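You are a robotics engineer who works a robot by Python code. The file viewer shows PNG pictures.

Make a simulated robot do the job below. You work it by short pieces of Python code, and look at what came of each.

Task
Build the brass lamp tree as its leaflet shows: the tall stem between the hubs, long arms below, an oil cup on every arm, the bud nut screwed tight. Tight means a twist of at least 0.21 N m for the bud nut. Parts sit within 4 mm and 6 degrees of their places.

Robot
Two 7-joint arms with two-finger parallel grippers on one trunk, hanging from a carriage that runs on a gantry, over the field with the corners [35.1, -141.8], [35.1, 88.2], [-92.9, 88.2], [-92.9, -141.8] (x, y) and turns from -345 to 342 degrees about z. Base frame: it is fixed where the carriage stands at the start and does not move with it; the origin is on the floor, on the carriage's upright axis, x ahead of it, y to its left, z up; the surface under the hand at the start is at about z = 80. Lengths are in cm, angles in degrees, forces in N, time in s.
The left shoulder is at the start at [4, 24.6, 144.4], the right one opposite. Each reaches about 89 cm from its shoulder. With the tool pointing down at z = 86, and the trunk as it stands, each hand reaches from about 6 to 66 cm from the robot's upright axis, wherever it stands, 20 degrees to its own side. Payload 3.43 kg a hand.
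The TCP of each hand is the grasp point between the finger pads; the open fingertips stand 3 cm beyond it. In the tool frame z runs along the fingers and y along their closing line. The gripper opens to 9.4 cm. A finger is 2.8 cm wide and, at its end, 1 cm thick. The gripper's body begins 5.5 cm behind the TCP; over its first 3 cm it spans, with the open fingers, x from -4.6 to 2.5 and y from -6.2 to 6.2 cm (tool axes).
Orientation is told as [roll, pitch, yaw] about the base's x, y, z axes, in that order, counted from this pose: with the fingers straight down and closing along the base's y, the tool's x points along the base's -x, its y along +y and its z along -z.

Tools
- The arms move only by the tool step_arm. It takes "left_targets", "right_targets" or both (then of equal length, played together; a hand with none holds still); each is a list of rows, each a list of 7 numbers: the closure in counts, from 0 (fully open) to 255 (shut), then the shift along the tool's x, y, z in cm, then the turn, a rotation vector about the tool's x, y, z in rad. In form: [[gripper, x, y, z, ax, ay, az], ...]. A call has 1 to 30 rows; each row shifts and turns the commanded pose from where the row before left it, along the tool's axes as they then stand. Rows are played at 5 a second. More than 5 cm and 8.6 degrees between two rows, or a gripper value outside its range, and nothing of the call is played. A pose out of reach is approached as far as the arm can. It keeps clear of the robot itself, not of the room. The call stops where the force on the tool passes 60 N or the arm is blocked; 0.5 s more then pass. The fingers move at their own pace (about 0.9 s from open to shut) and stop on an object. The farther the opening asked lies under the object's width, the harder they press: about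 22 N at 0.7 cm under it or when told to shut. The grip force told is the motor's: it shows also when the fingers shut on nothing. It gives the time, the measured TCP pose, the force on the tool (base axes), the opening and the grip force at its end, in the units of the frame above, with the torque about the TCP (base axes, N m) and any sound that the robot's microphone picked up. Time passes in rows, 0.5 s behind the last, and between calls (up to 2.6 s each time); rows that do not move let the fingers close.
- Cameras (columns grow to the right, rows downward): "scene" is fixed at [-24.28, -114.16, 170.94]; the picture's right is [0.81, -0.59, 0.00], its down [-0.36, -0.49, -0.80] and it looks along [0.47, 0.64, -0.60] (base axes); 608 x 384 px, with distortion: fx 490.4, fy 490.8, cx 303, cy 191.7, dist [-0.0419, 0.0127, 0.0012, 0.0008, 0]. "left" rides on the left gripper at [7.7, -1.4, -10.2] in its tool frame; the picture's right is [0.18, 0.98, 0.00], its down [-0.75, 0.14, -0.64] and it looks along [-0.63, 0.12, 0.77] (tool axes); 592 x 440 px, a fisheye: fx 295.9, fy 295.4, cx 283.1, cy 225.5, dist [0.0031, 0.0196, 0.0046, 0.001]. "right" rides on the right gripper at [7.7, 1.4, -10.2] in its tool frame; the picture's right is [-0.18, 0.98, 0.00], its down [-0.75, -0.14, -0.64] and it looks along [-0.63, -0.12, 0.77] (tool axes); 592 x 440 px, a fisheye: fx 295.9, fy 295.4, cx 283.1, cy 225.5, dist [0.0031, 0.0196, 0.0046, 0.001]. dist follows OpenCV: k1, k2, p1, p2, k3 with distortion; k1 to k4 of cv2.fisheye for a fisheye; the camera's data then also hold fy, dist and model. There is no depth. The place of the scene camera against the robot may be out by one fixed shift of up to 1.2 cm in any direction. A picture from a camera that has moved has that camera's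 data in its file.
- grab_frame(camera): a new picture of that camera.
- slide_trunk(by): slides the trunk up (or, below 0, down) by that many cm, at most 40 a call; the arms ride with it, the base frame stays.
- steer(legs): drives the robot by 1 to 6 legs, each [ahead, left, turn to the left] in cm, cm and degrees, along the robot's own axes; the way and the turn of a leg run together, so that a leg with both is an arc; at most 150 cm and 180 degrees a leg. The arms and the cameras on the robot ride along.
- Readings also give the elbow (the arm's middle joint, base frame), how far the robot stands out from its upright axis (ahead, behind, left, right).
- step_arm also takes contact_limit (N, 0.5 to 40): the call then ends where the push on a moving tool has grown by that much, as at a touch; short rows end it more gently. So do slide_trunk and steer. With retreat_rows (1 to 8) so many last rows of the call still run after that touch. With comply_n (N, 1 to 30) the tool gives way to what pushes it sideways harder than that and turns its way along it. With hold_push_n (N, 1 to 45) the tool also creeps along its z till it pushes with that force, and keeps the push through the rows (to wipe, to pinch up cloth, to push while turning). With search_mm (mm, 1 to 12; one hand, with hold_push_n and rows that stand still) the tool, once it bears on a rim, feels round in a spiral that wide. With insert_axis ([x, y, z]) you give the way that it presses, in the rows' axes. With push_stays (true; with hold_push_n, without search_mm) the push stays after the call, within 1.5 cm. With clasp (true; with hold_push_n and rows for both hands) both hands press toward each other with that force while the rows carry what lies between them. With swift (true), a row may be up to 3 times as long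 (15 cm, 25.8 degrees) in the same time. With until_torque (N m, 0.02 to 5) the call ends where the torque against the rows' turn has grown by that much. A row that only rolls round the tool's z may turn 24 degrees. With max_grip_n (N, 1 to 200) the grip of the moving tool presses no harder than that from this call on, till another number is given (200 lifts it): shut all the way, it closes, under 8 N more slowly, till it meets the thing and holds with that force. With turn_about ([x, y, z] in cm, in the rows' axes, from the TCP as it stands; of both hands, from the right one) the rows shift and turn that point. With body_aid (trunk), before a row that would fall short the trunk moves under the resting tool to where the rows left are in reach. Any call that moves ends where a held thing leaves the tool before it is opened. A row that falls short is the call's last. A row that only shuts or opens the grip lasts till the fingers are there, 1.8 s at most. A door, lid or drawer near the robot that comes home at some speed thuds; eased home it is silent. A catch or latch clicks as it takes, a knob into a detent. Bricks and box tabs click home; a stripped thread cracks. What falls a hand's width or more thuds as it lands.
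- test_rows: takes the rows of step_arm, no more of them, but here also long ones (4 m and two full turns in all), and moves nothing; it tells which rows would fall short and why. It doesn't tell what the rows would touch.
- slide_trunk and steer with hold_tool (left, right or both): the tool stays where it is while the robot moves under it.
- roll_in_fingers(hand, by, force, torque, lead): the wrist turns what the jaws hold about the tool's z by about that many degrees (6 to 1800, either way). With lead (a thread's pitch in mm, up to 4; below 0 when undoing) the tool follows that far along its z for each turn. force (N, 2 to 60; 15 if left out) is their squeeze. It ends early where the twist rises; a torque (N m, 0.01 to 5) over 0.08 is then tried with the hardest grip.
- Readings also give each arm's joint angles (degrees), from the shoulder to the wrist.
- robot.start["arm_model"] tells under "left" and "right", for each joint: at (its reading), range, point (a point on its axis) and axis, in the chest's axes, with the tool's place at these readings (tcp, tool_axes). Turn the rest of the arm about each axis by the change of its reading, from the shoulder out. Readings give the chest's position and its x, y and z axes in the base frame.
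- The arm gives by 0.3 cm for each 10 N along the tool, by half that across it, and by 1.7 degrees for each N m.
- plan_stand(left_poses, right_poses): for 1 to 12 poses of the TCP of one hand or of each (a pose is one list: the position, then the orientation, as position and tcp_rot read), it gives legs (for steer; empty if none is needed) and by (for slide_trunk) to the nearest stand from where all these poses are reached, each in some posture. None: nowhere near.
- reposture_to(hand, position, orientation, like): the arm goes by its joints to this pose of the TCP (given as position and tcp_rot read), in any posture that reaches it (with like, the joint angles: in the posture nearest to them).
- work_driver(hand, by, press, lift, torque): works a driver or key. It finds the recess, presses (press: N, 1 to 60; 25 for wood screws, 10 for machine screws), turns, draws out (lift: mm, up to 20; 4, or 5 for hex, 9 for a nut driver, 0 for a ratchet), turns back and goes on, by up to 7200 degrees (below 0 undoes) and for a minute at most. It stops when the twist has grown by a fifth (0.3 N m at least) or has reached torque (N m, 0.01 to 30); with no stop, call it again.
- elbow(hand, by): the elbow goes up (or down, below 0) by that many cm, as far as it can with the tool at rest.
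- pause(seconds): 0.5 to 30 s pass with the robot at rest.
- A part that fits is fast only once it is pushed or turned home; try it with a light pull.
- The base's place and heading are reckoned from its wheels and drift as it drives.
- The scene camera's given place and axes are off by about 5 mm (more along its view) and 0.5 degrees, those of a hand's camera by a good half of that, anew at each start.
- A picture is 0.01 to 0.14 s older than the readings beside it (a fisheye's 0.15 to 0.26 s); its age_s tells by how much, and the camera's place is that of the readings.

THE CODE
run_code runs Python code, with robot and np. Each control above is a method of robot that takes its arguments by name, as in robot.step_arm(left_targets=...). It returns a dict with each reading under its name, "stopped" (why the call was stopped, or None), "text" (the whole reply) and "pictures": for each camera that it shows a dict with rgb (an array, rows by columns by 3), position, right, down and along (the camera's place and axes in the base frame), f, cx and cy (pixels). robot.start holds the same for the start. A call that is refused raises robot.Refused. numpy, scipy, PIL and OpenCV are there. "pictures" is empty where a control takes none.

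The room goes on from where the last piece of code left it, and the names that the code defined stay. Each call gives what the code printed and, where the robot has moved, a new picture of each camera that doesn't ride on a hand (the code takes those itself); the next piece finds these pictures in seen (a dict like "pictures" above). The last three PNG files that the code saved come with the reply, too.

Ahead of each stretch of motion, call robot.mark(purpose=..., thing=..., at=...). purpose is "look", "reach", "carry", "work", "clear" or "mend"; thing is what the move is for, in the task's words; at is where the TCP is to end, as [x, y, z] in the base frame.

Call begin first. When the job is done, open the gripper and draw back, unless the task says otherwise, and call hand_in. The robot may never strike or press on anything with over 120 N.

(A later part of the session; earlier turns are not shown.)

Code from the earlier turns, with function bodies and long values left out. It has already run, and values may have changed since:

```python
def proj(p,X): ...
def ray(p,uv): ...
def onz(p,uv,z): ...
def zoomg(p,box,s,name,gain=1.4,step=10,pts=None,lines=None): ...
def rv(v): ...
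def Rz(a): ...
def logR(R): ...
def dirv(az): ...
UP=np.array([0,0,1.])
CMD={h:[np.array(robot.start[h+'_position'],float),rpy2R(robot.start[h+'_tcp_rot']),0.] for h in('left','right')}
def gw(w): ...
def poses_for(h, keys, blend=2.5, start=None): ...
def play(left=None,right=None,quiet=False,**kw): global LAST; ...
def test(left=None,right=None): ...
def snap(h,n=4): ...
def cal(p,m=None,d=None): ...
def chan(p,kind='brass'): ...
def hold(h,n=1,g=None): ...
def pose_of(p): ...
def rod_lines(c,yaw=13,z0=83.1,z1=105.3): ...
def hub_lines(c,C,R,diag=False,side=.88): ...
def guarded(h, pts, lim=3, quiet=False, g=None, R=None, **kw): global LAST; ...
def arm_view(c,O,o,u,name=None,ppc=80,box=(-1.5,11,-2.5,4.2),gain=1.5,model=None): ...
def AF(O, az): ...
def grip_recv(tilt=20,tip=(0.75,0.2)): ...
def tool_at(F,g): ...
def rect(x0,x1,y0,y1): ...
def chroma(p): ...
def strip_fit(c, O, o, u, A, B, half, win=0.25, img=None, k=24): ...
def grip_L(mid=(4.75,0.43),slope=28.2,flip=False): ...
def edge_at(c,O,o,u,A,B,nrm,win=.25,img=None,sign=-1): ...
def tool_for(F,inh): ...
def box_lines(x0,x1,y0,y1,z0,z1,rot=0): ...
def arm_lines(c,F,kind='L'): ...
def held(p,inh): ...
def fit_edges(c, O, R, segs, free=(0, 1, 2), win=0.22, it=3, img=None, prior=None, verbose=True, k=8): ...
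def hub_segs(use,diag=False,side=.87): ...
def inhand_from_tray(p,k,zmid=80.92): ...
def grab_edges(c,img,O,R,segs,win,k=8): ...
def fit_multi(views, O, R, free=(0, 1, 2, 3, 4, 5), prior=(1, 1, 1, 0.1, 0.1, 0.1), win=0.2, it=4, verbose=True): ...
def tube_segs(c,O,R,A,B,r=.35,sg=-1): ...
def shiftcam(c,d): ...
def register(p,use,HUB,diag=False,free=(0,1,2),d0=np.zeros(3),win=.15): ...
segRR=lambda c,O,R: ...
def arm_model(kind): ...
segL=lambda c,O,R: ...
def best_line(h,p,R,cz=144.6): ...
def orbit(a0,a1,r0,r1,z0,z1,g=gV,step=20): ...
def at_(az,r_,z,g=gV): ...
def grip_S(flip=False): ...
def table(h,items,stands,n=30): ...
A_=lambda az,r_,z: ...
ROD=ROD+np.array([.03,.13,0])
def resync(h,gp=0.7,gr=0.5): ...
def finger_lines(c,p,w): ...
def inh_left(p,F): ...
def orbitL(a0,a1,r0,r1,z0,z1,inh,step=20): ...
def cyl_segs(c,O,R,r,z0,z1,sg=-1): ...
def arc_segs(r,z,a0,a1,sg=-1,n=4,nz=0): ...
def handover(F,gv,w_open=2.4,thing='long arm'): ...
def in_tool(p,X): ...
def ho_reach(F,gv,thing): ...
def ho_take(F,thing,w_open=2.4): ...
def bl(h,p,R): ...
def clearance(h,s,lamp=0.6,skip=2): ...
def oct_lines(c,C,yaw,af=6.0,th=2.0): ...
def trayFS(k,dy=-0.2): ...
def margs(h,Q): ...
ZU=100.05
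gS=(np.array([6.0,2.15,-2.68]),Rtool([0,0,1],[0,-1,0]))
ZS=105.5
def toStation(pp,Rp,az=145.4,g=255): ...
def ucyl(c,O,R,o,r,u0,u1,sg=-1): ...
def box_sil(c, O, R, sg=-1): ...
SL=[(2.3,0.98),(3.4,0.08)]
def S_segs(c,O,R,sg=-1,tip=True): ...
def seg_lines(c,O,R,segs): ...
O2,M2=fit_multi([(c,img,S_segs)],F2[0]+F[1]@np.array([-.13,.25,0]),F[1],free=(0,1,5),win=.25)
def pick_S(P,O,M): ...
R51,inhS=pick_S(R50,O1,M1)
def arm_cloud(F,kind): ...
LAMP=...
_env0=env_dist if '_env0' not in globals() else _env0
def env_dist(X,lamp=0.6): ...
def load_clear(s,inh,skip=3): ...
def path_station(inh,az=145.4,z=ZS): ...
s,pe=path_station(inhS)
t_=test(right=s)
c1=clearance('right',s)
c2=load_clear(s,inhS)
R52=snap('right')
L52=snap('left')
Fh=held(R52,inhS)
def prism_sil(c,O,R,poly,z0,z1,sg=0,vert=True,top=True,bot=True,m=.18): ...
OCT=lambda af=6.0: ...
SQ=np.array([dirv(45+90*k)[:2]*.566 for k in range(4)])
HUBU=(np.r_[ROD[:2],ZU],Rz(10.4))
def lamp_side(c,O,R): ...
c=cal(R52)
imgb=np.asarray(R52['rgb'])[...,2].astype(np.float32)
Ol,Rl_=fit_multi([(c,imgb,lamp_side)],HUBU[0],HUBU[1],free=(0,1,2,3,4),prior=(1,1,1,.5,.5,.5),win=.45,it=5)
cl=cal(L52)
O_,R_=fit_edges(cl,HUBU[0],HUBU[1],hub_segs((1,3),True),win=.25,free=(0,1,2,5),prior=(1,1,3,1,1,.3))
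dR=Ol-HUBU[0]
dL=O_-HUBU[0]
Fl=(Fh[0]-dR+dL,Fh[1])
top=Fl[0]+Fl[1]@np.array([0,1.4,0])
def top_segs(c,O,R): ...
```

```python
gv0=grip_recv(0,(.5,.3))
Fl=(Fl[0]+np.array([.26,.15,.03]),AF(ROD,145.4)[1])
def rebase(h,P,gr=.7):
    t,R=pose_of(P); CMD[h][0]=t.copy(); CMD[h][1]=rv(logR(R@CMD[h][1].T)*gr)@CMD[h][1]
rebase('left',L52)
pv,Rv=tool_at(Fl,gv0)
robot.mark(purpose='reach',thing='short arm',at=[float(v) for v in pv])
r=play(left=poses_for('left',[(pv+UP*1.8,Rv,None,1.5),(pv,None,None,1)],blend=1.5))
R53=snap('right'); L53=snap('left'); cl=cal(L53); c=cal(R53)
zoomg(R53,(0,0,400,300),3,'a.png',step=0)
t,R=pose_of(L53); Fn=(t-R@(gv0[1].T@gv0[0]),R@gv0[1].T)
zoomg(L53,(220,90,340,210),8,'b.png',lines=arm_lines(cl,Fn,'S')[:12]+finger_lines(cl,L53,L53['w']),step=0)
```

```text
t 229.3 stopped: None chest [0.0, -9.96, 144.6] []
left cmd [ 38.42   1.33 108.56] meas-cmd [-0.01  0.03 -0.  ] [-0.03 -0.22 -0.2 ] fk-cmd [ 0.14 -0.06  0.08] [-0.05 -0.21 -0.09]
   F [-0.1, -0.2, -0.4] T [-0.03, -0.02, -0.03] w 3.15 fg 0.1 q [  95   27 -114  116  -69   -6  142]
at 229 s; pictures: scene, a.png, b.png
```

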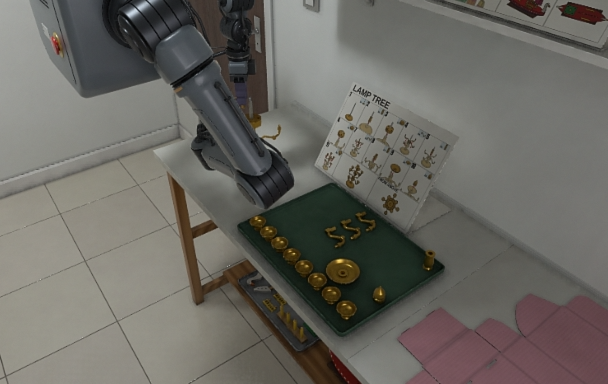

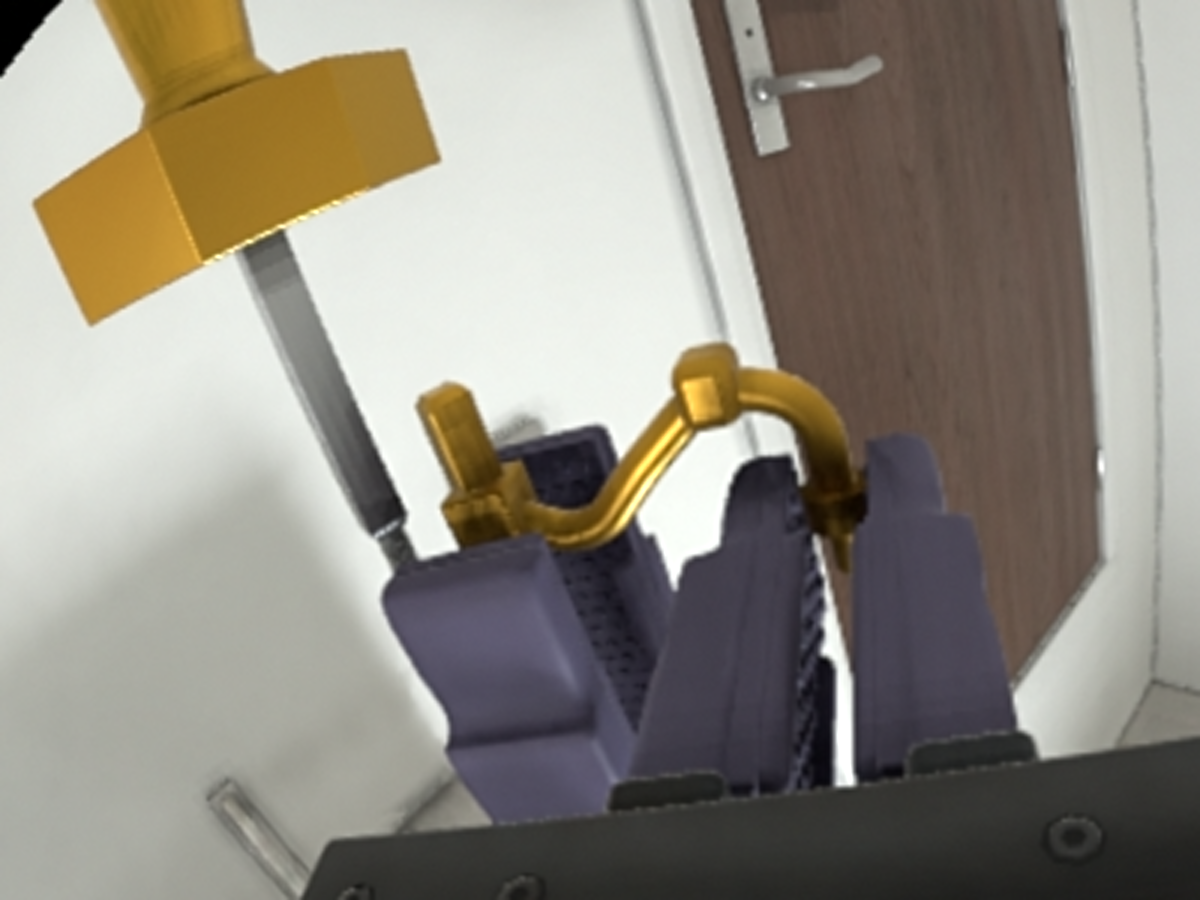

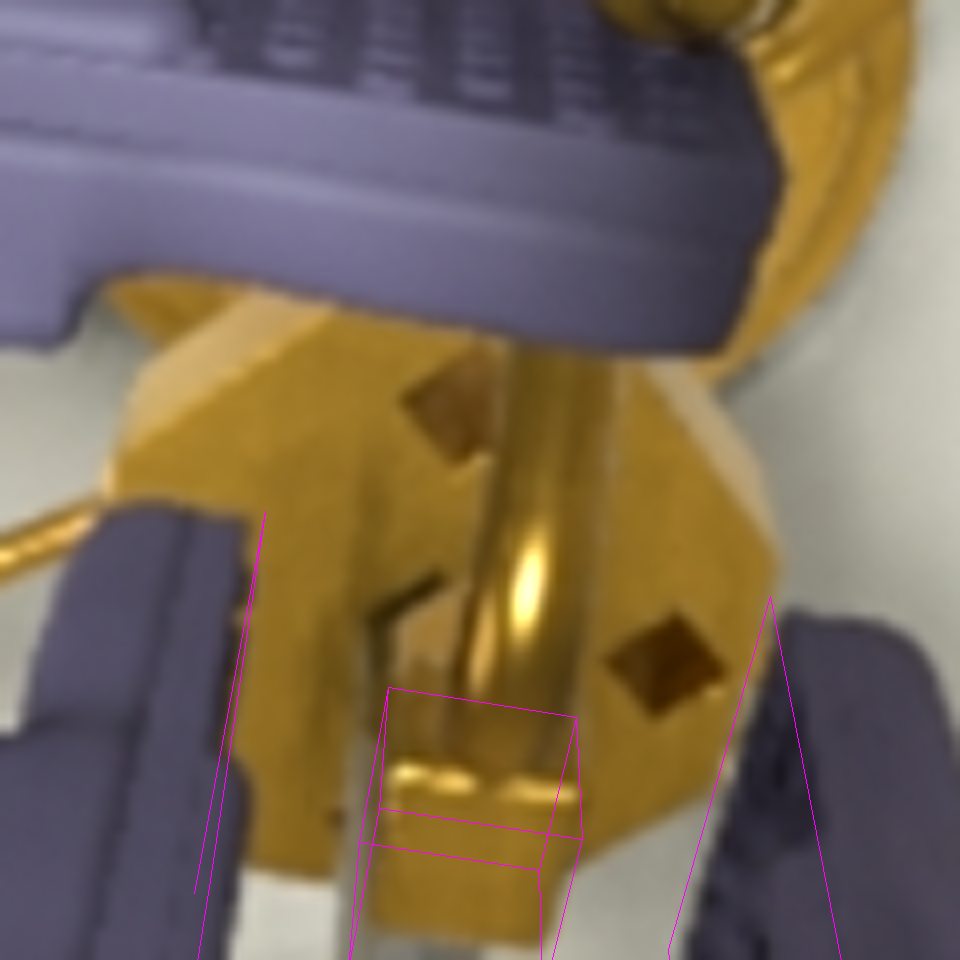

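```python
def onplane(c,uv,O,n):
    d=ray(c,np.array(uv,float)); o=np.array(c['position']); return o+d*((O-o)@n)/(d@n)
Fh=held(R53,inhS)
for uv,nn in [((605/3,427/3),1.575),((500/3,450/3),1.575),((540/3,535/3),-1.575),((402/3,562/3),-1.575)]:
    X=onplane(c,uv,Fh[0]+Fh[1][:,2]*nn,Fh[1][:,2]); print(Fh[1].T@(X-Fh[0]))
t,R=pose_of(L53); print('left tips in right-held arm frame',Fh[1].T@(t+3*R[:,2]-Fh[0]))
zoomg(R53,(110,110,230,230),8,'a.png',lines=arm_lines(c,Fh,'S')[:24],step=0)
```

```text
[1.96 0.22 1.57]
[-0.2   0.15  1.57]
[ 1.53  0.52 -1.57]
[-1.08  0.42 -1.58]
left tips in right-held arm frame [ 0.22  0.01 -0.14]
at 229 s; pictures: a.png
```

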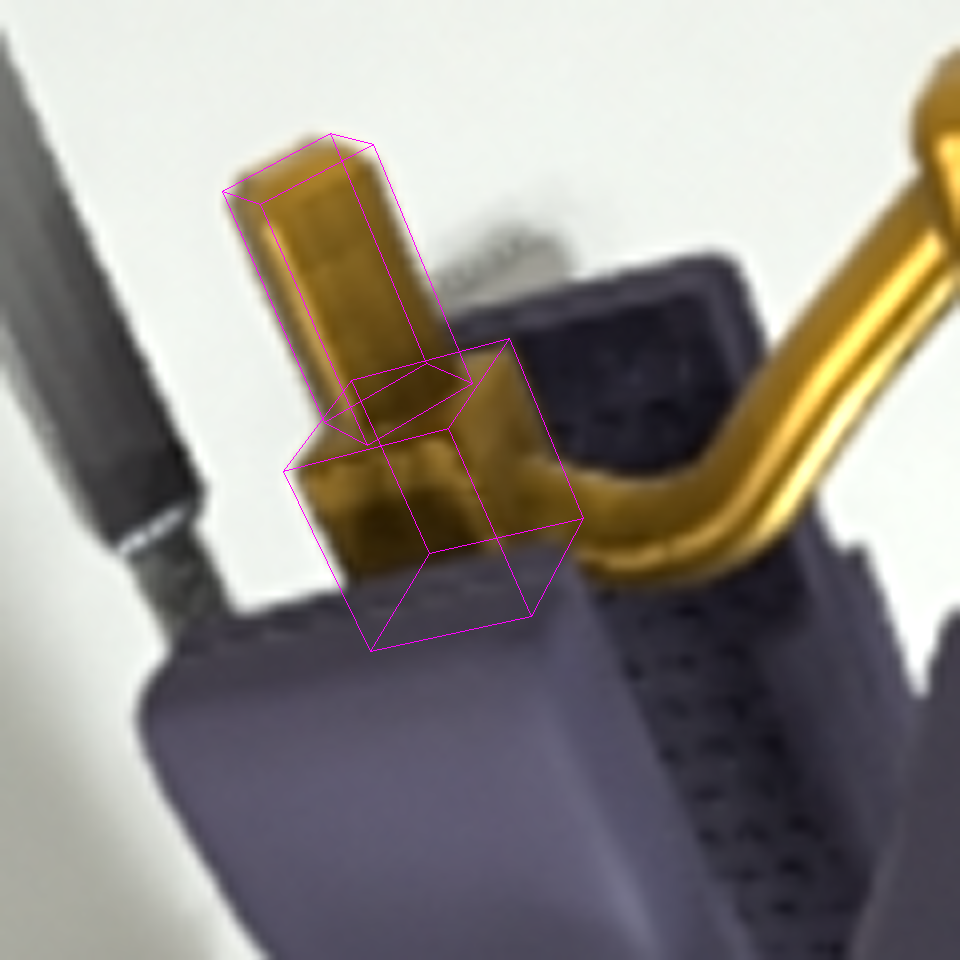

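```python
def take_over(thing='short arm'):
    r=play(left=hold('left',1,255)); print(r['right_ft_force'],r['right_ft_torque'])
    assert 1.0<r['left_grip_width']<1.35
    robot.mark(purpose='clear',thing=thing,at=[float(v) for v in CMD['right'][0]])
    r=play(right=hold('right',1,gw(2.8)),quiet=True); print(r['left_ft_force'],r['left_grip_width'])
    return snap('right',6),snap('left',6)
R54,L54=take_over()
c=cal(R54); cl=cal(L54)
zoomg(R54,(0,0,400,300),3,'a.png',step=0)
zoomg(L54,(200,0,380,240),4,'b.png',step=0)
```

```text
t 230.0 stopped: None chest [0.0, -9.96, 144.6] []
left cmd [ 38.42   1.33 108.56] meas-cmd [-0. -0. -0.] [ 0.11  0.16 -0.3 ] fk-cmd [ 0.13 -0.15  0.06] [ 0.2   0.16 -0.24]
   F [-0.5, -0.2, -0.1] T [0.01, -0.03, -0.02] w 1.12 fg 21.9 q [  95   27 -114  115  -69   -5  142]
[-0.3, 0.0, -0.9] [0.02, 0.01, -0.03]
[-0.1, -0.2, 0.2] 1.1
at 231 s; pictures: scene, a.png, b.png
```

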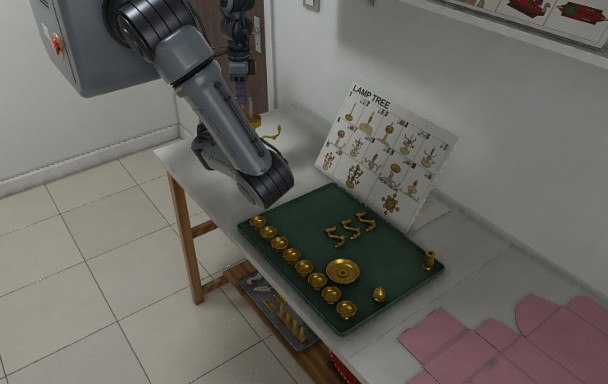

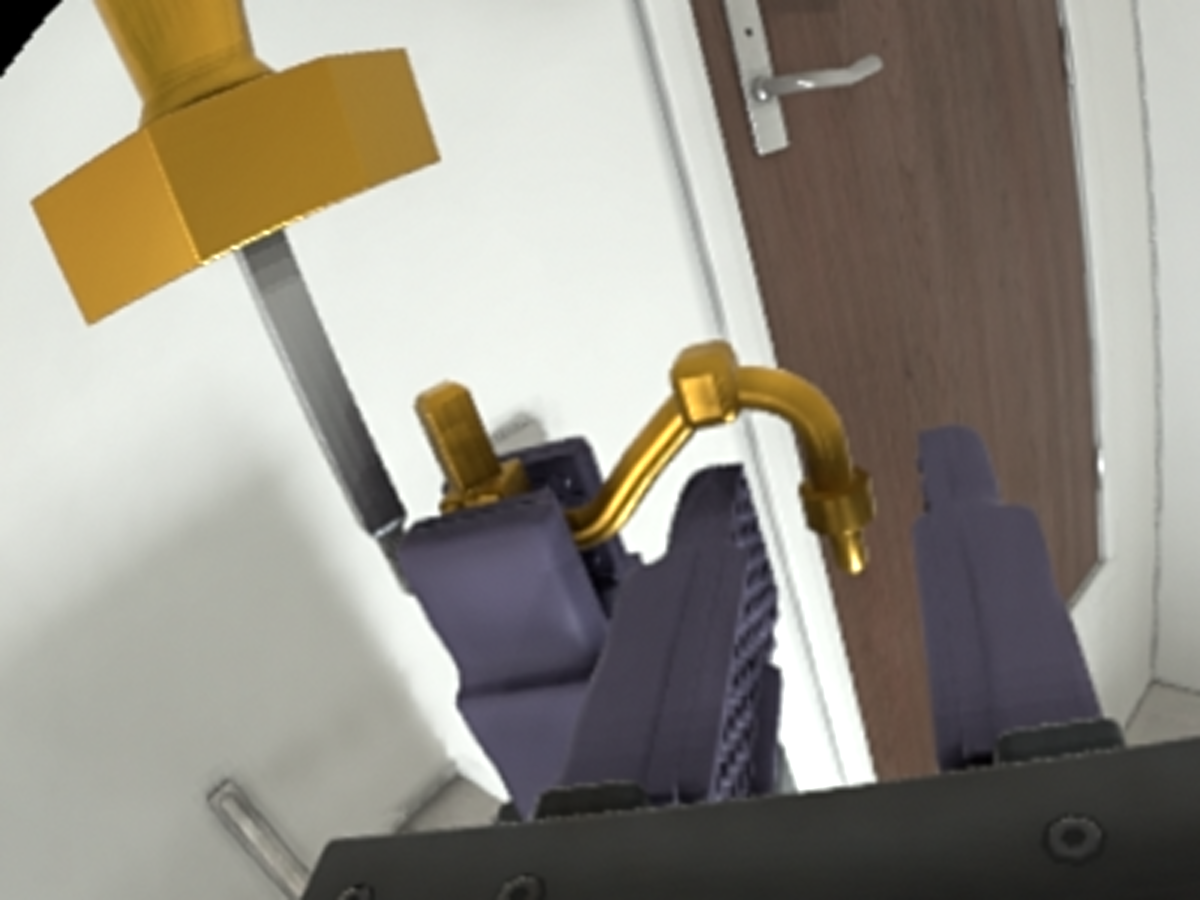

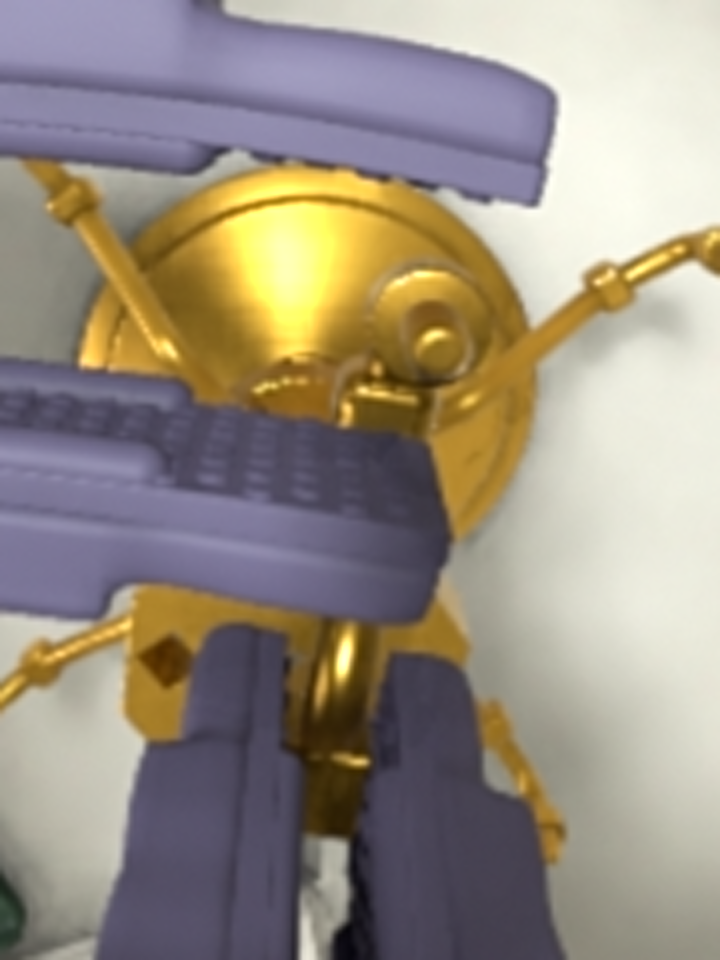

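```python
PEG=np.array([[.566,0],[0,.566],[-.566,0],[0,-.566]])
def peg_sil(c,O,R,sg=1,u0=-1.5,u1=-.45):
    v=R.T@(c['position']-O); P=np.array([[p[0],0,p[1]] for p in PEG]); d=v*[1,0,1]; d/=np.linalg.norm(d); lat=np.array([d[2],0,-d[0]]); out=[]
    for s in(1,-1):
        q=P[np.argmax(s*(P-v*[1,0,1])@lat/np.abs((P-v*[1,0,1])@d))]; out.append((q+[0,u0,0],q+[0,u1,0],lat*s,sg))
    return out
def S_side(c,O,R):
    return peg_sil(c,O,R)+tube_segs(c,O,R,*SL,.35,1)+ucyl(c,O,R,6,.6,1.55,1.95,1)+ucyl(c,O,R,6,.35,.5,1.0,1)
imgb=np.asarray(R54['rgb'])[...,2].astype(np.float32)
Ol,Rl_=fit_multi([(c,imgb,lamp_side)],HUBU[0]+dR,HUBU[1],free=(0,1,2,3,4),prior=(1,1,1,.5,.5,.5),win=.3,it=5); print(Ol-HUBU[0])
Fh=held(R54,inhS)
Oa,Ma=fit_multi([(c,imgb,S_side)],Fh[0],Fh[1],free=(0,1,5),win=.25)
print(Oa-Ol, np.degrees(logR((Rl_@HUBU[1].T).T@Ma@AF(ROD,145.4)[1].T))@AF(ROD,145.4)[1])
zoomg(R54,(110,90,310,210),6,'a.png',lines=arm_lines(c,(Oa,Ma),'S')[:24]+seg_lines(c,Oa,Ma,S_side(c,Oa,Ma)),step=0)
```

```text
fit [-0.12 -0.1  -0.    0.26  0.04  0.  ] res 0.17
    [0.1, 0.2, -0.2, 0.2, -0.1, -0.2, 1.2, 0.2, -0.2]
[0.06 0.06 0.23]
fit [-0.08 -0.05  0.    0.    0.    1.36] res 0.34
    [0.4, -0.0, -0.0, 0.1, 1.3, 0.1, -1.3, 0.2]
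[-1.76  1.19  5.24] [0.04 0.05 0.67]
at 231 s; pictures: a.png
```

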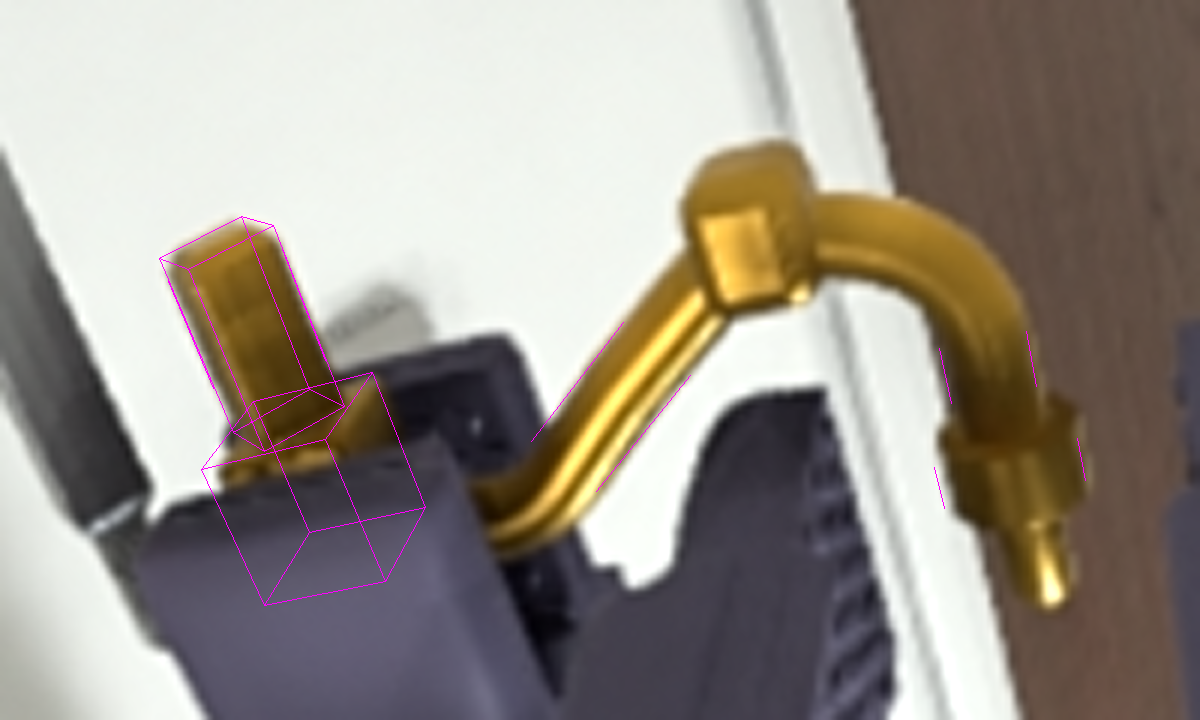

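```python
rebase('left',L54,.5); rebase('right',R54,.0)
pl=CMD['left'][0]+np.array([-.12,.02,-2.85]); pr=CMD['right'][0]-CMD['right'][1][:,2]*4.5
robot.mark(purpose='carry',thing='short arm',at=[float(v) for v in pl])
r=play(left=poses_for('left',[(None,None,None,-1),(pl,None,None,1.0)],blend=1.5),right=poses_for('right',[(pr,None,None,2.0)],blend=1.5))
R55=snap('right',6); L55=snap('left',6); c=cal(R55); cl=cal(L55)
zoomg(R55,(40,0,340,200),4,'a.png',step=0)
zoomg(L55,(200,0,380,240),4,'b.png',step=0)
```

```text
t 232.3 stopped: None chest [-0.03, -9.94, 144.48] []
left cmd [ 38.38   1.3  105.7 ] meas-cmd [-0.11  0.09 -0.15] [ 0.03  0.06 -0.21] fk-cmd [-0.19 -0.02 -0.06] [ 0.19  0.04 -0.19]
   F [0.4, -0.3, 0.4] T [0.02, 0.01, 0.01] w 1.1 fg 22.0 q [  92   26 -116  113  -66   -8  140]
right cmd [ 29.75  -1.21 107.72] meas-cmd [-0.12 -0.21 -0.04] [-0.  -0.  -0.1] fk-cmd [-0.14 -0.17 -0.04] [-0.06 -0.07 -0.08]
   F [-0.5, -0.1, -0.2] T [0.01, -0.01, -0.03] w 2.79 fg 0.0 q [ 20  33 -95 113  37  -1  21]
at 232 s; pictures: scene, a.png, b.png
```

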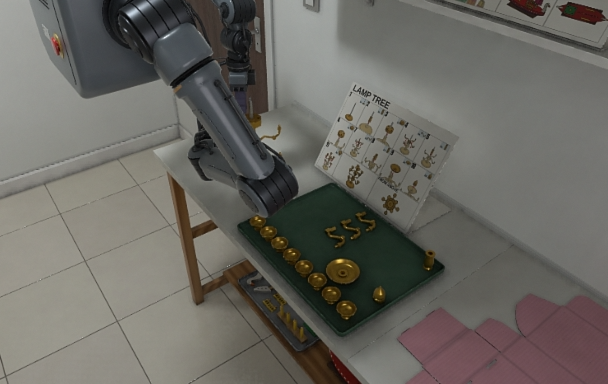

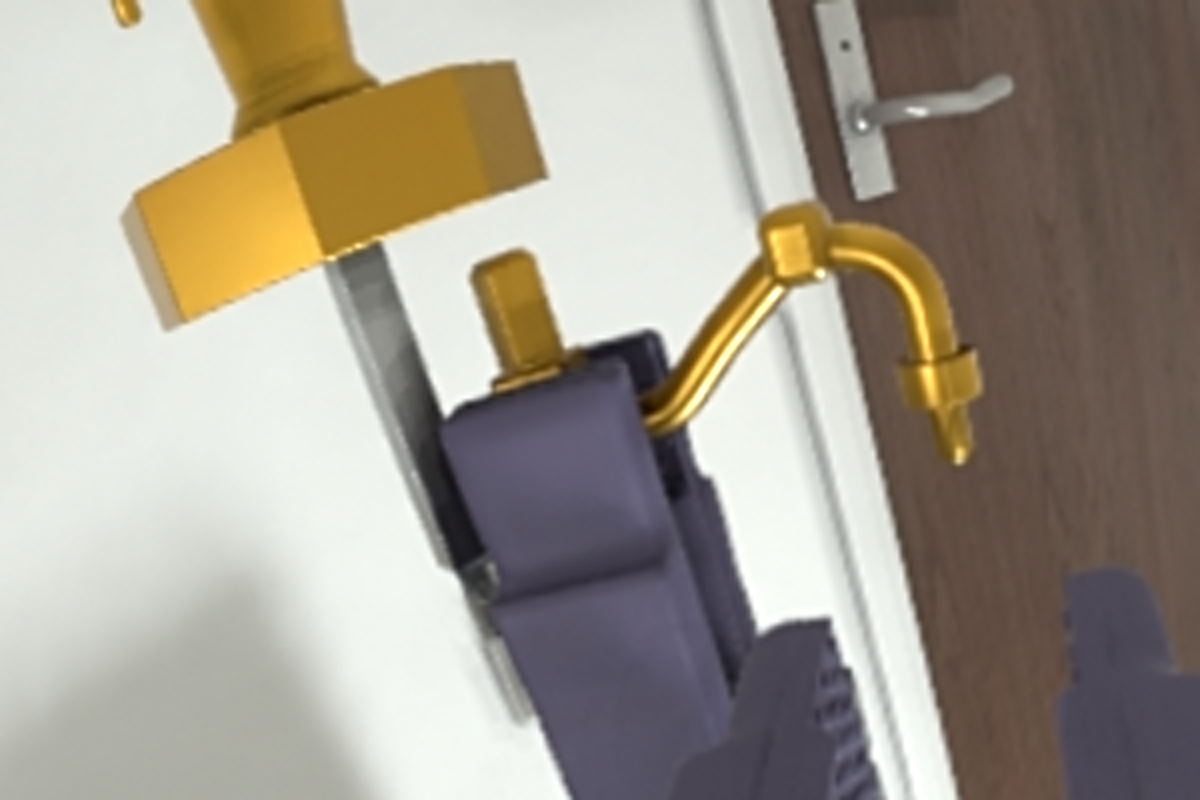

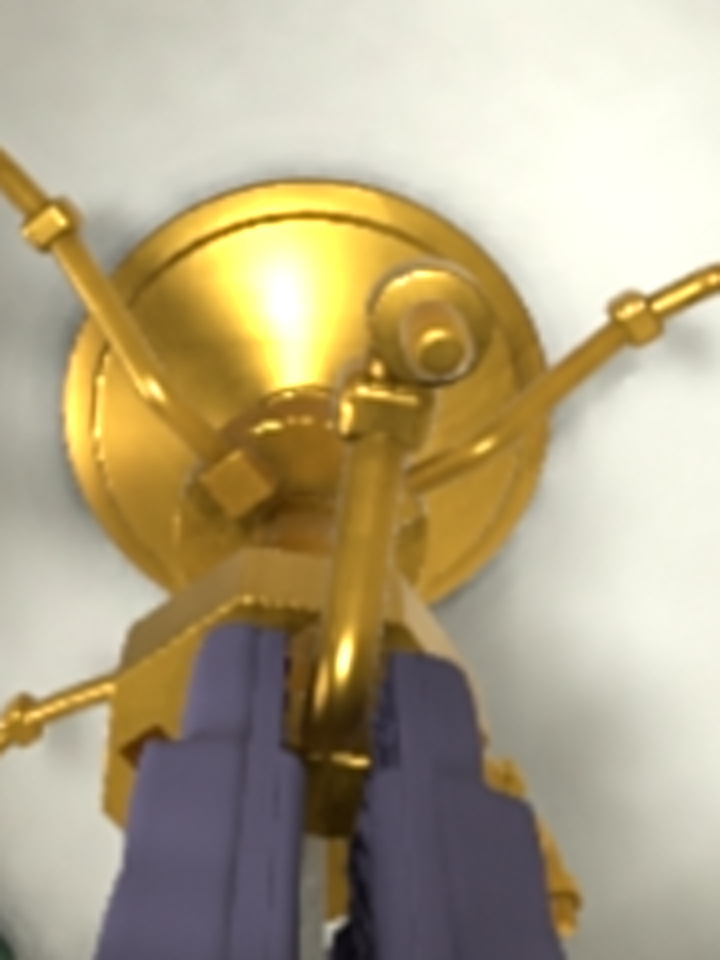

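```python
def oct_edge(k,z,a=.15,b=.85,sg=0,nz=1):
    P=np.c_[OCT(),np.zeros(8)]; A,B=P[(k-1)%8],P[k%8]; N=dirv(45*k)  # face k looks toward hub az 45*k
    return (A+(B-A)*a+UP*z,A+(B-A)*b+UP*z,N,sg)
def lamp_side2(c,O,R): return prism_sil(c,O,R,OCT(),-2,0,sg=1,bot=False,m=.3)+prism_sil(c,O,R,SQ,.5,2.0,sg=1,top=False,bot=False)
def side_meas(P,Fg,az,d0=np.zeros(3),name='a.png',lamp=lamp_side2,u=(-1.45,-.45)):
    c=cal(P); imgb=np.asarray(P['rgb'])[...,2].astype(np.float32)
    Ol,Rl_=fit_multi([(c,imgb,lamp)],HUBU[0]+d0,HUBU[1],free=(0,1,2),prior=(2,2,2,.5,.5,.5),win=.3,it=5)
    sock=Ol+dirv(az)*2.2; v=sock-c['position']; v[2]=0; v/=np.linalg.norm(v); lat=np.cross(UP,v)
    O=np.r_[sock[:2],Ol[2]+Fg]; M=AF(O,az)[1]
    for w in(.35,.2,.12):
        D=grab_edges(c,imgb,O,M,peg_sil(c,O,M,1,*u),w); e=[np.median(((U-proj(c,O+X@M.T))*Nn).sum(1)/((proj(c,O+X@M.T+lat*.1)-proj(c,O+X@M.T))*Nn).sum(1))*.1 for X,U,Nn in D]; O=O+lat*np.mean(e)
    uv=proj(c,O); off=(O-sock)@lat
    print('lamp',(Ol-HUBU[0]).round(2),'view az',round(np.degrees(np.arctan2(v[1],v[0]))),'peg offset to the left of the view %.3f'%off,'edges',np.round(e,3))
    x,y=proj(c,Ol+UP).astype(int); zoomg(P,(max(0,x-70),max(0,y-60),x+80,y+60),8,name,lines=seg_lines(c,Ol,Rl_,lamp(c,Ol,Rl_))+seg_lines(c,O,M,peg_sil(c,O,M,1,*u))+arm_lines(c,(O,M),'S')[12:24],step=0)
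    return lat,off,Ol-HUBU[0]
lat,off,dR=side_meas(R55,2.3,145.4,np.array([.06,.06,.2]))
segs=[oct_edge(3,0,.55,.9),oct_edge(4,0,.1,.9),oct_edge(5,0,.1,.9),oct_edge(4,-2,.2,.9),oct_edge(2,-2,.3,.7),oct_edge(3,-2,.55,.9)]
imgL=chan(L55,'lum')+chan(L55,'b')
O_,R_=fit_multi([(cl,imgL,segs)],HUBU[0]+dL,HUBU[1],free=(0,1),win=.25); print(O_-HUBU[0])
t,R=pose_of(L55); Fn=(t-R@(gv0[1].T@np.array([.35,3.33,0])),R@gv0[1].T)
print('peg from socket (o,u,n)',AF(ROD,145.4)[1].T@(Fn[0]-(O_+dirv(145.4)*2.2)))
zoomg(L55,(215,60,335,240),6,'b.png',lines=seg_lines(cl,O_,R_,segs)+hub_lines(cl,O_,R_,True)+[arm_lines(cl,Fn,'S')[-1]]+arm_lines(cl,Fn,'S')[:12],step=0)
```

```text
fit [0.09 0.02 0.09 0.   0.   0.  ] res 0.23
    [-0.2, -0.0, 0.6, -0.3, 0.0, 0.3, 0.3, -0.3]
lamp [0.14 0.09 0.29] view az 32 peg offset to the left of the view 0.101 edges [ 0.01 -0.01]
fit [-0.12  0.1   0.    0.    0.    0.  ] res 0.39
    [0.4, -0.4, 0.7, -0.2, 0.1, -0.3]
[-0.16 -0.13 -0.08]
peg from socket (o,u,n) [0.02 2.31 0.02]
at 232 s; pictures: a.png, b.png
```

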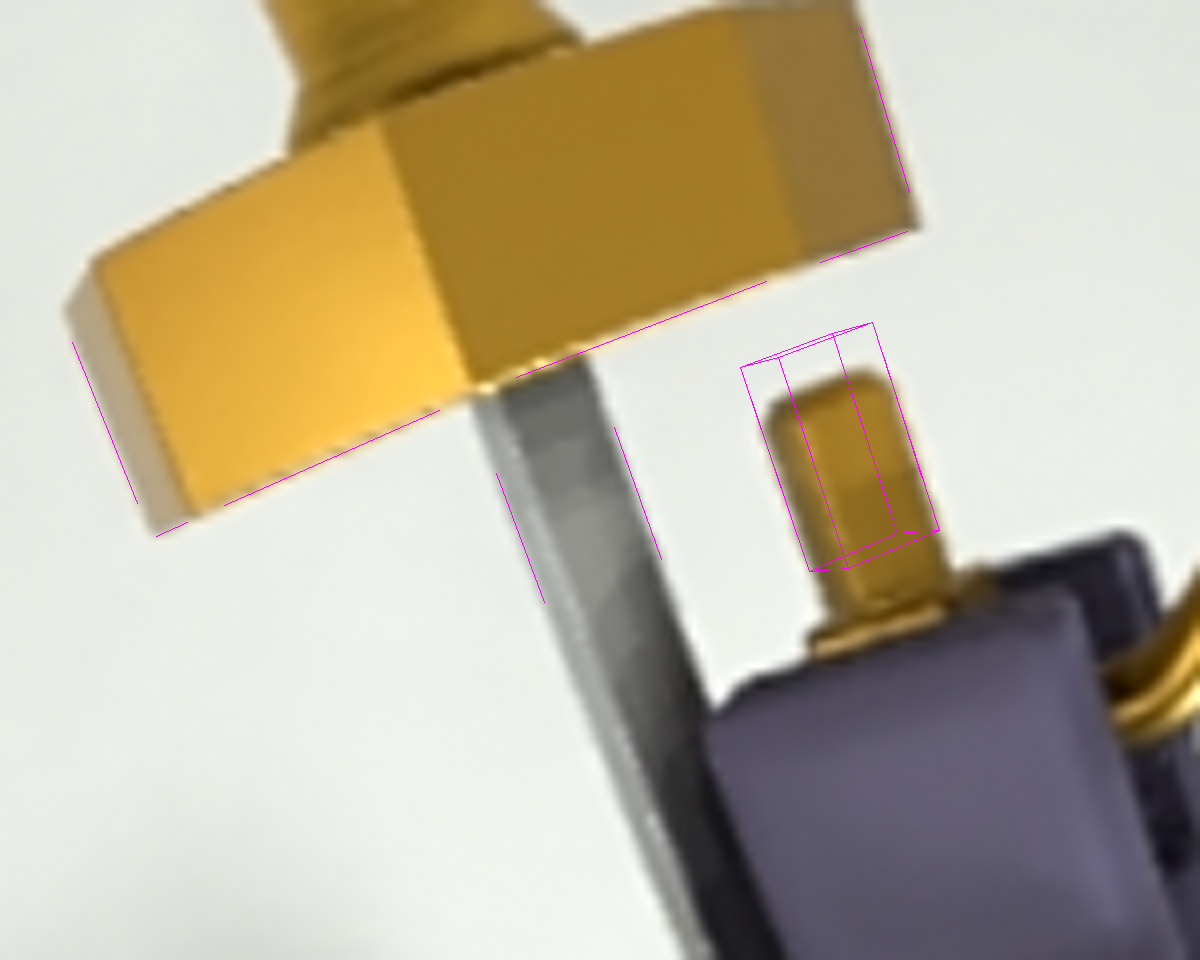

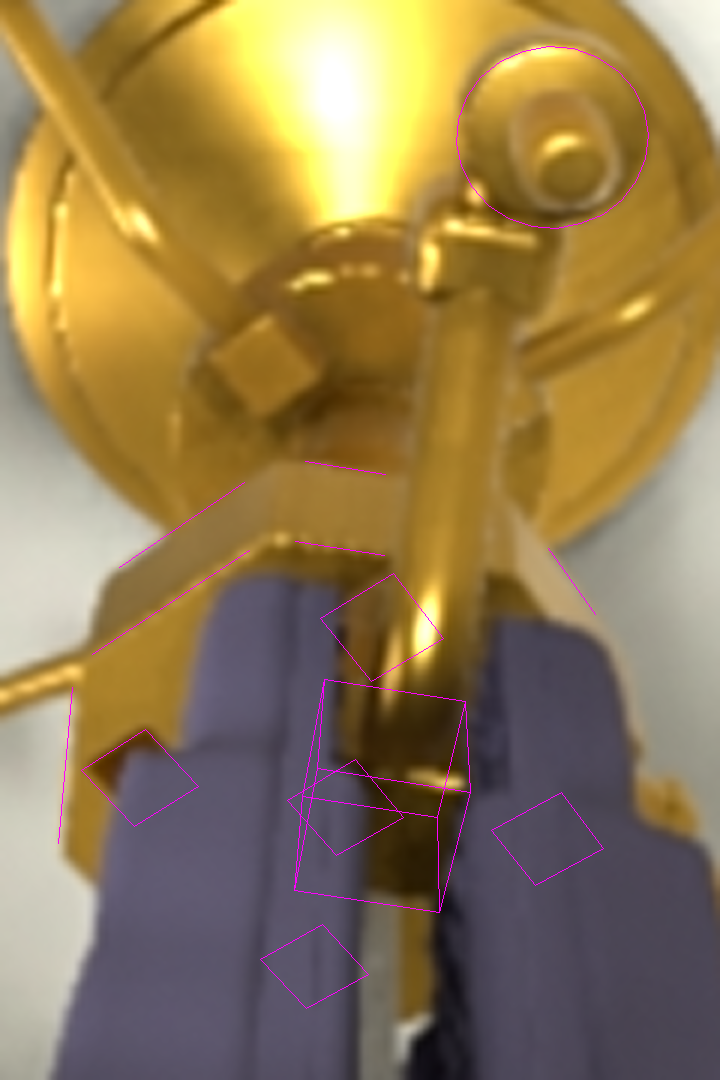

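```python
def solve2(lat,off,az,n_off):
    M=AF(ROD,az)[1]; A=np.array([lat[:2],M[:2,2]]); x=np.linalg.solve(A,[off,n_off]); print('offset (o,n)',round(x@M[:2,0],3),round(x@M[:2,2],3)); return np.r_[-x,0]
d=solve2(lat,off,145.4,0.02)
robot.mark(purpose='carry',thing='short arm',at=[float(v) for v in CMD['left'][0]+d-UP*2.7])
r=guarded('left',[(d-UP*.45,.15),(d-UP*1.35,.1),(d-UP*3.1,.14)],lim=4)
R56=snap('right',4); zoomg(R56,(40,0,340,200),4,'a.png',step=0)
```

```text
offset (o,n) 0.101 0.02
t 237.1 stopped: stopped in row 21 (left hand): the force on the tool changed by as much as was asked; the commanded pose now lies on the row's line, as far along as the tool got chest [-0.02, -9.93, 144.48] []
left cmd [ 38.45   1.23 103.32] meas-cmd [-0.01  0.16 -0.03] [ 0.03  0.06 -0.21] fk-cmd [-0.02  0.08  0.05] [ 0.12  0.09 -0.01]
   F [0.1, -0.3, 0.8] T [-0.02, 0.01, 0.01] w 1.1 fg 22.1 q [  89   25 -117  110  -65  -10  138]
moved [ 0.07 -0.07 -2.38] of [ 0.07 -0.07 -3.1 ]
at 237 s; pictures: scene, a.png
```

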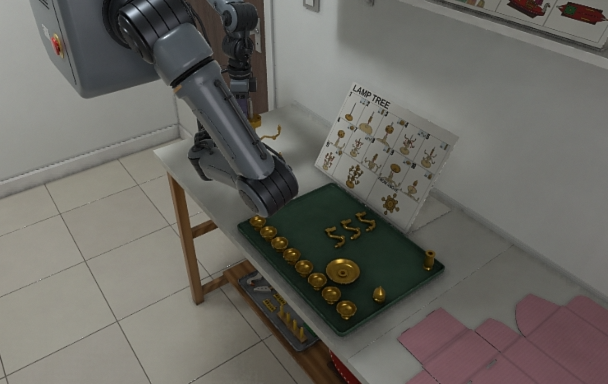

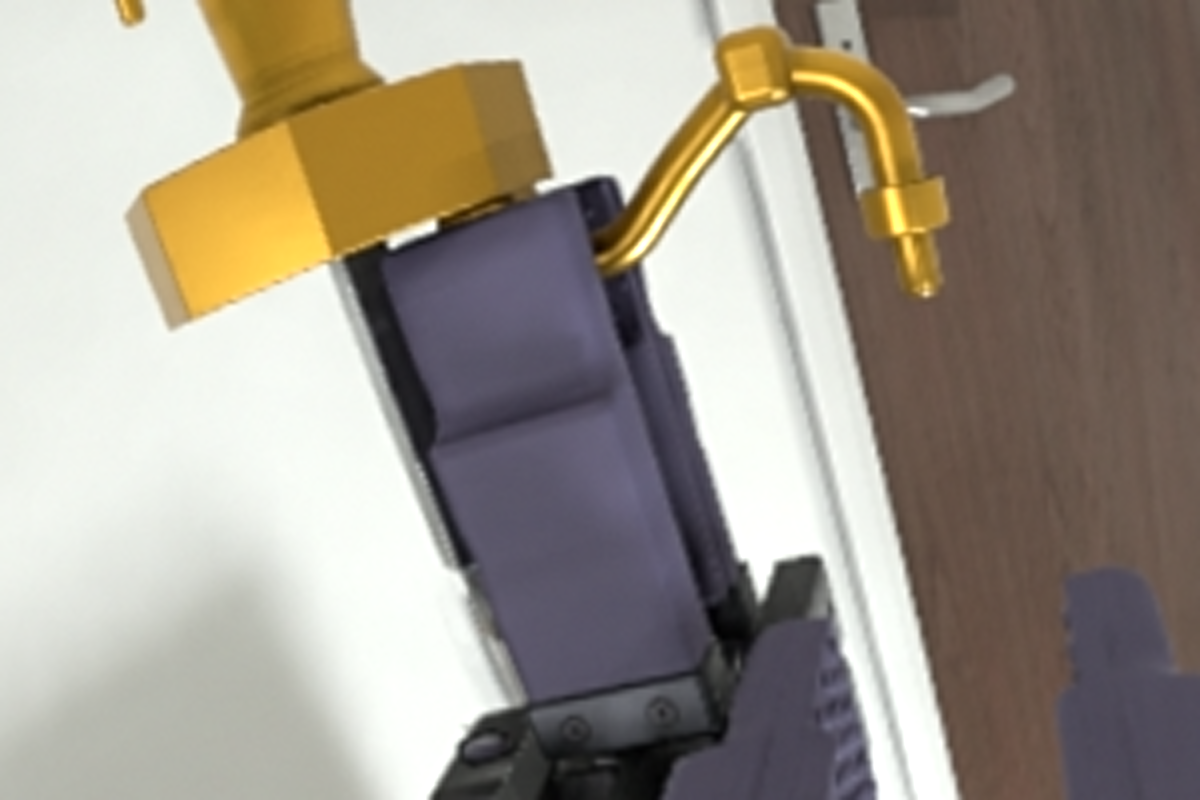

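```python
for P,nm in((R55,'a.png'),(R56,'b.png')):
    c=cal(P); imgb=np.asarray(P['rgb'])[...,2].astype(np.float32)
    Ol,Rl_=fit_multi([(c,imgb,lambda c,O,R:prism_sil(c,O,R,OCT(),-2,0,sg=1,bot=False,m=.3))],HUBU[0]+dR,HUBU[1],free=(0,1,2),prior=(2,2,2,.5,.5,.5),win=.3,it=5)
    F=AF(Ol+dirv(145.4)*2.2,145.4)
    arm_view(c,F[0],F[1][:,0],UP,nm,ppc=110,box=(-3,7.5,-2,6),gain=1.3,model=[l[:,:2] for l in arm_model('S')])
    print(c['position'],Ol,[q for q in (P.get('age_s'),)])
```

```text
fit [0.01 0.02 0.   0.   0.   0.  ] res 0.1
    [0.0, -0.1, 0.7, -0.3, 0.0, -0.0]
[ 22.62  -8.94 100.26] [ 40.66   0.1  100.34] [0.252]
fit [0.01 0.07 0.   0.   0.   0.  ] res 0.11
    [0.0, -0.1, 0.9, -0.2, 0.1, 0.0]
[ 22.64  -8.93 100.25] [ 40.66   0.15 100.34] [0.238]
at 237 s; pictures: a.png, b.png
```

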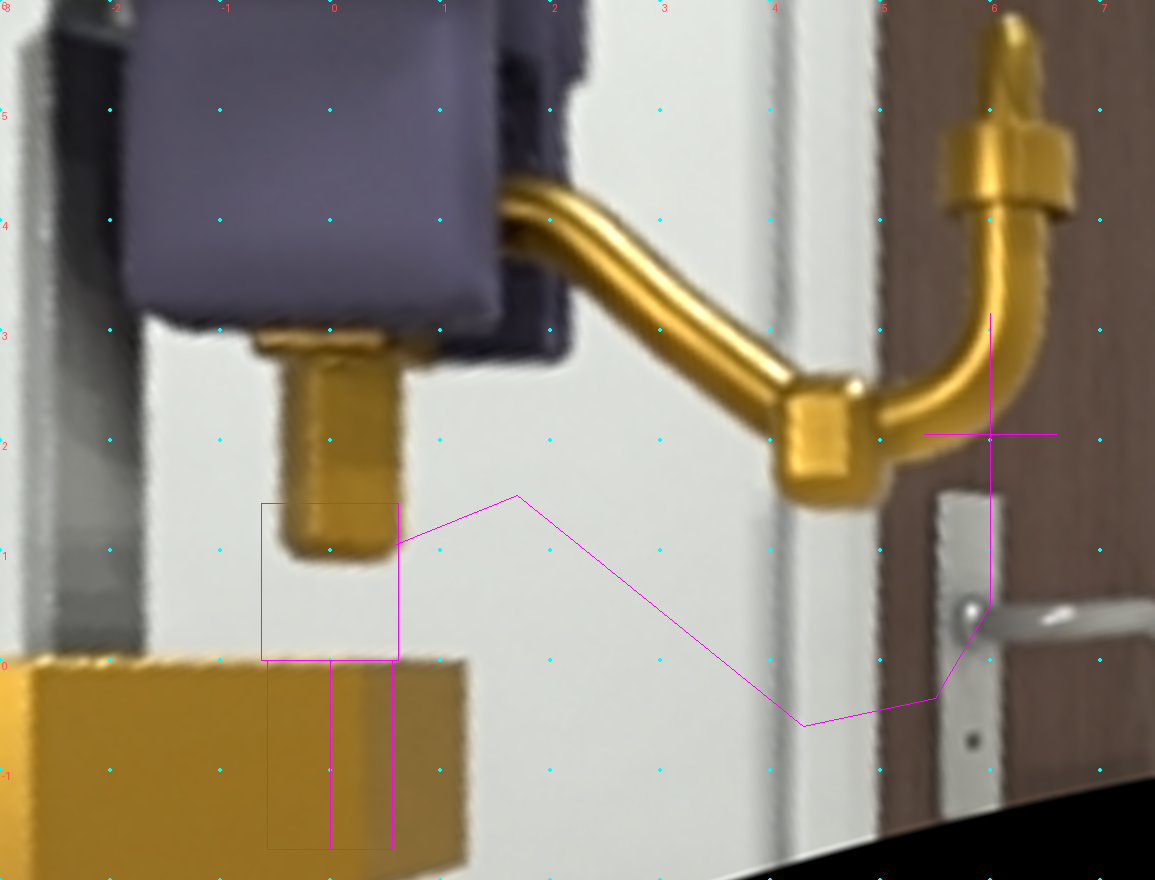

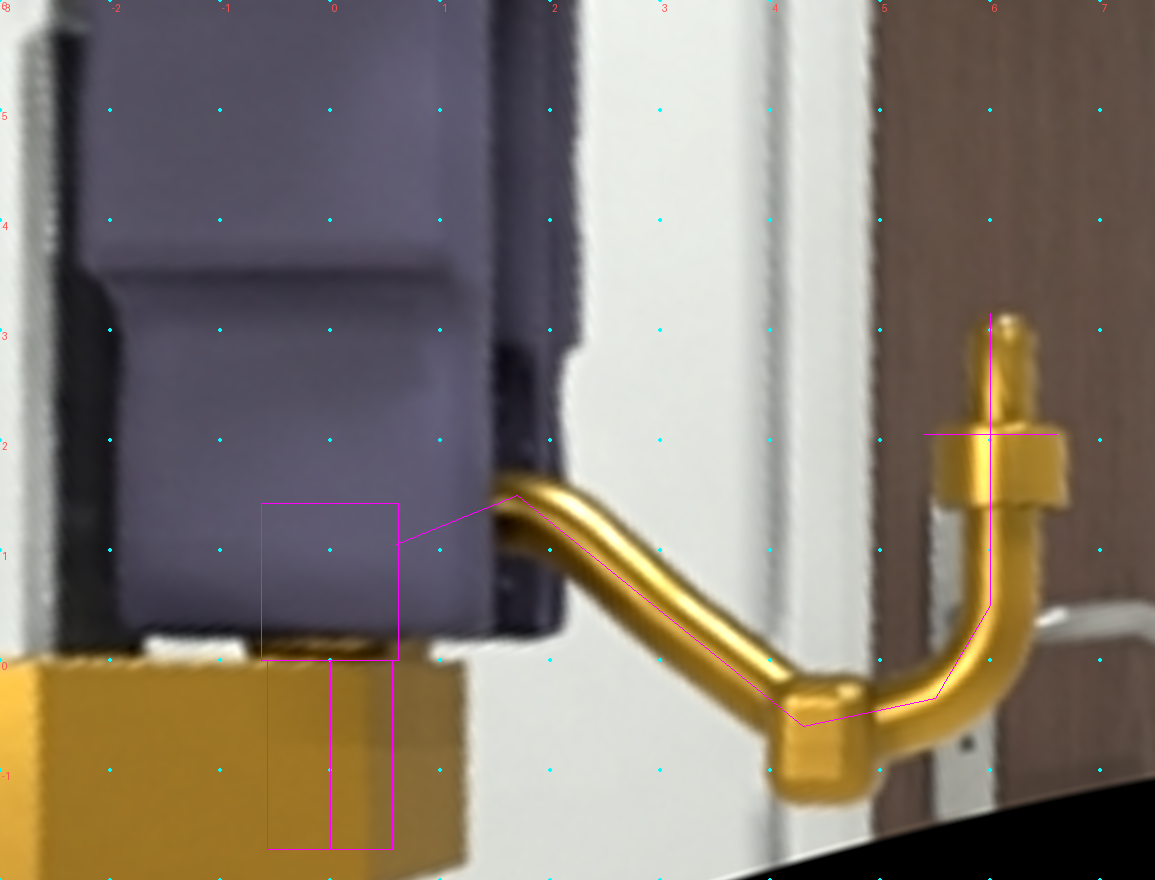

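```python
LAMP.append(arm_cloud(A_(145.4,2.2,ZU),'S'))
TS={'S2':(O2,F[1]),'S3':(O2+np.array([5.55,-.03,0]),trayFS('S3')[1]),'S4':(O2+np.array([11.14,-.06,0]),trayFS('S3')[1])}
TS['S2']=(O2,trayFS('S2')[1])
def path_tray(k):
    p0,R0_,_=CMD['right']; pp,Rp=tool_at(TS[k],gS); Rm=rv(logR(R0_@Rp.T)*0.45)@Rp
    return poses_for('right',[(p0-R0_[:,2]*2.5,None,None),(np.array([33,-24,103]),Rm,gw(2.4)),(pp+UP*5.5,Rp,None),(pp+UP*3.5,Rp,None,2.0)]),pp
resync('left'); resync('right')
sR,pp=path_tray('S2')
plw=tool_at(A_(145.4,2.2,ZS),gv0)[0]+UP*3.8+np.array([.1,-.15,0]); Rlw=tool_at(A_(145.4,2.2,ZS),gv0)[1]
sL=poses_for('left',[(None,None,gw(3.2),-2),(CMD['left'][0]+UP*3,None,None,1.5),(plw,Rlw,None,2.0)],blend=1.5)
t_=test(left=sL,right=sR); c1=clearance('right',sR)
assert 'every row' in t_['text'] and c1>.5
robot.mark(purpose='clear',thing='short arm',at=[float(v) for v in plw])
r=play(left=hold('left',1,gw(3.0)),quiet=True); assert r['left_grip_width']>2.5
sL=poses_for('left',[(CMD['left'][0]+UP*3,None,gw(3.2),1.5),(plw,Rlw,None,2.0)],blend=1.5)
robot.mark(purpose='reach',thing='short arm',at=[float(v) for v in pp])
r=play(left=sL,right=sR)
R57=snap('right'); L57=snap('left')
def see_S(P,k):
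    c=cal(P); img=np.minimum(chan(c,'r'),90)
    O,M=fit_multi([(c,img,S_segs)],TS[k][0],TS[k][1],free=(0,1,5),win=.35,it=5)
    zoomg(P,(120,40,330,200),5,'a.png',lines=seg_lines(c,O,M,S_segs(c,O,M))+arm_lines(c,(O,M),'S')[:24],step=0); return O,M
O1,M1=see_S(R57,'S2')
zoomg(L57,(180,0,400,260),4,'b.png',step=0)
```

```text
test n=22: every row is in reach
right min clearance 8.2 row 0 point 12 [24.1 -9.8 98.7] end q [  70.   48. -122.   89.  -43.  -13.  -50.    0.]
t 242.6 stopped: None chest [-0.02, -9.93, 144.47] []
left cmd [ 38.39   1.37 112.6 ] meas-cmd [-0.01  0.16  0.07] [-0.06 -0.08  0.3 ] fk-cmd [-0.06  0.06  0.08] [-0.07 -0.14  0.3 ]
   F [-0.6, -0.4, 0.2] T [0.02, -0.04, -0.03] w 3.1 fg 0.0 q [  99   29 -110  119  -72   -1  145]
right cmd [ 39.36 -43.29  87.09] meas-cmd [ 0.03 -0.07  0.12] [ 0.    0.   -0.15] fk-cmd [-0.03 -0.09  0.07] [ 0.02 -0.14 -0.16]
   F [0.1, -0.5, 0.1] T [-0.04, -0.01, 0.0] w 2.37 fg 0.0 q [  70   49 -122   90  -43  -13  -50]
fit [-0.02  0.05  0.    0.    0.   -0.95] res 0.2
    [None, None, 0.4, -0.1, -0.3, 0.1, -0.1, 0.3, 0.3, -0.2, 0.1]
at 243 s; pictures: scene, a.png, b.png
```

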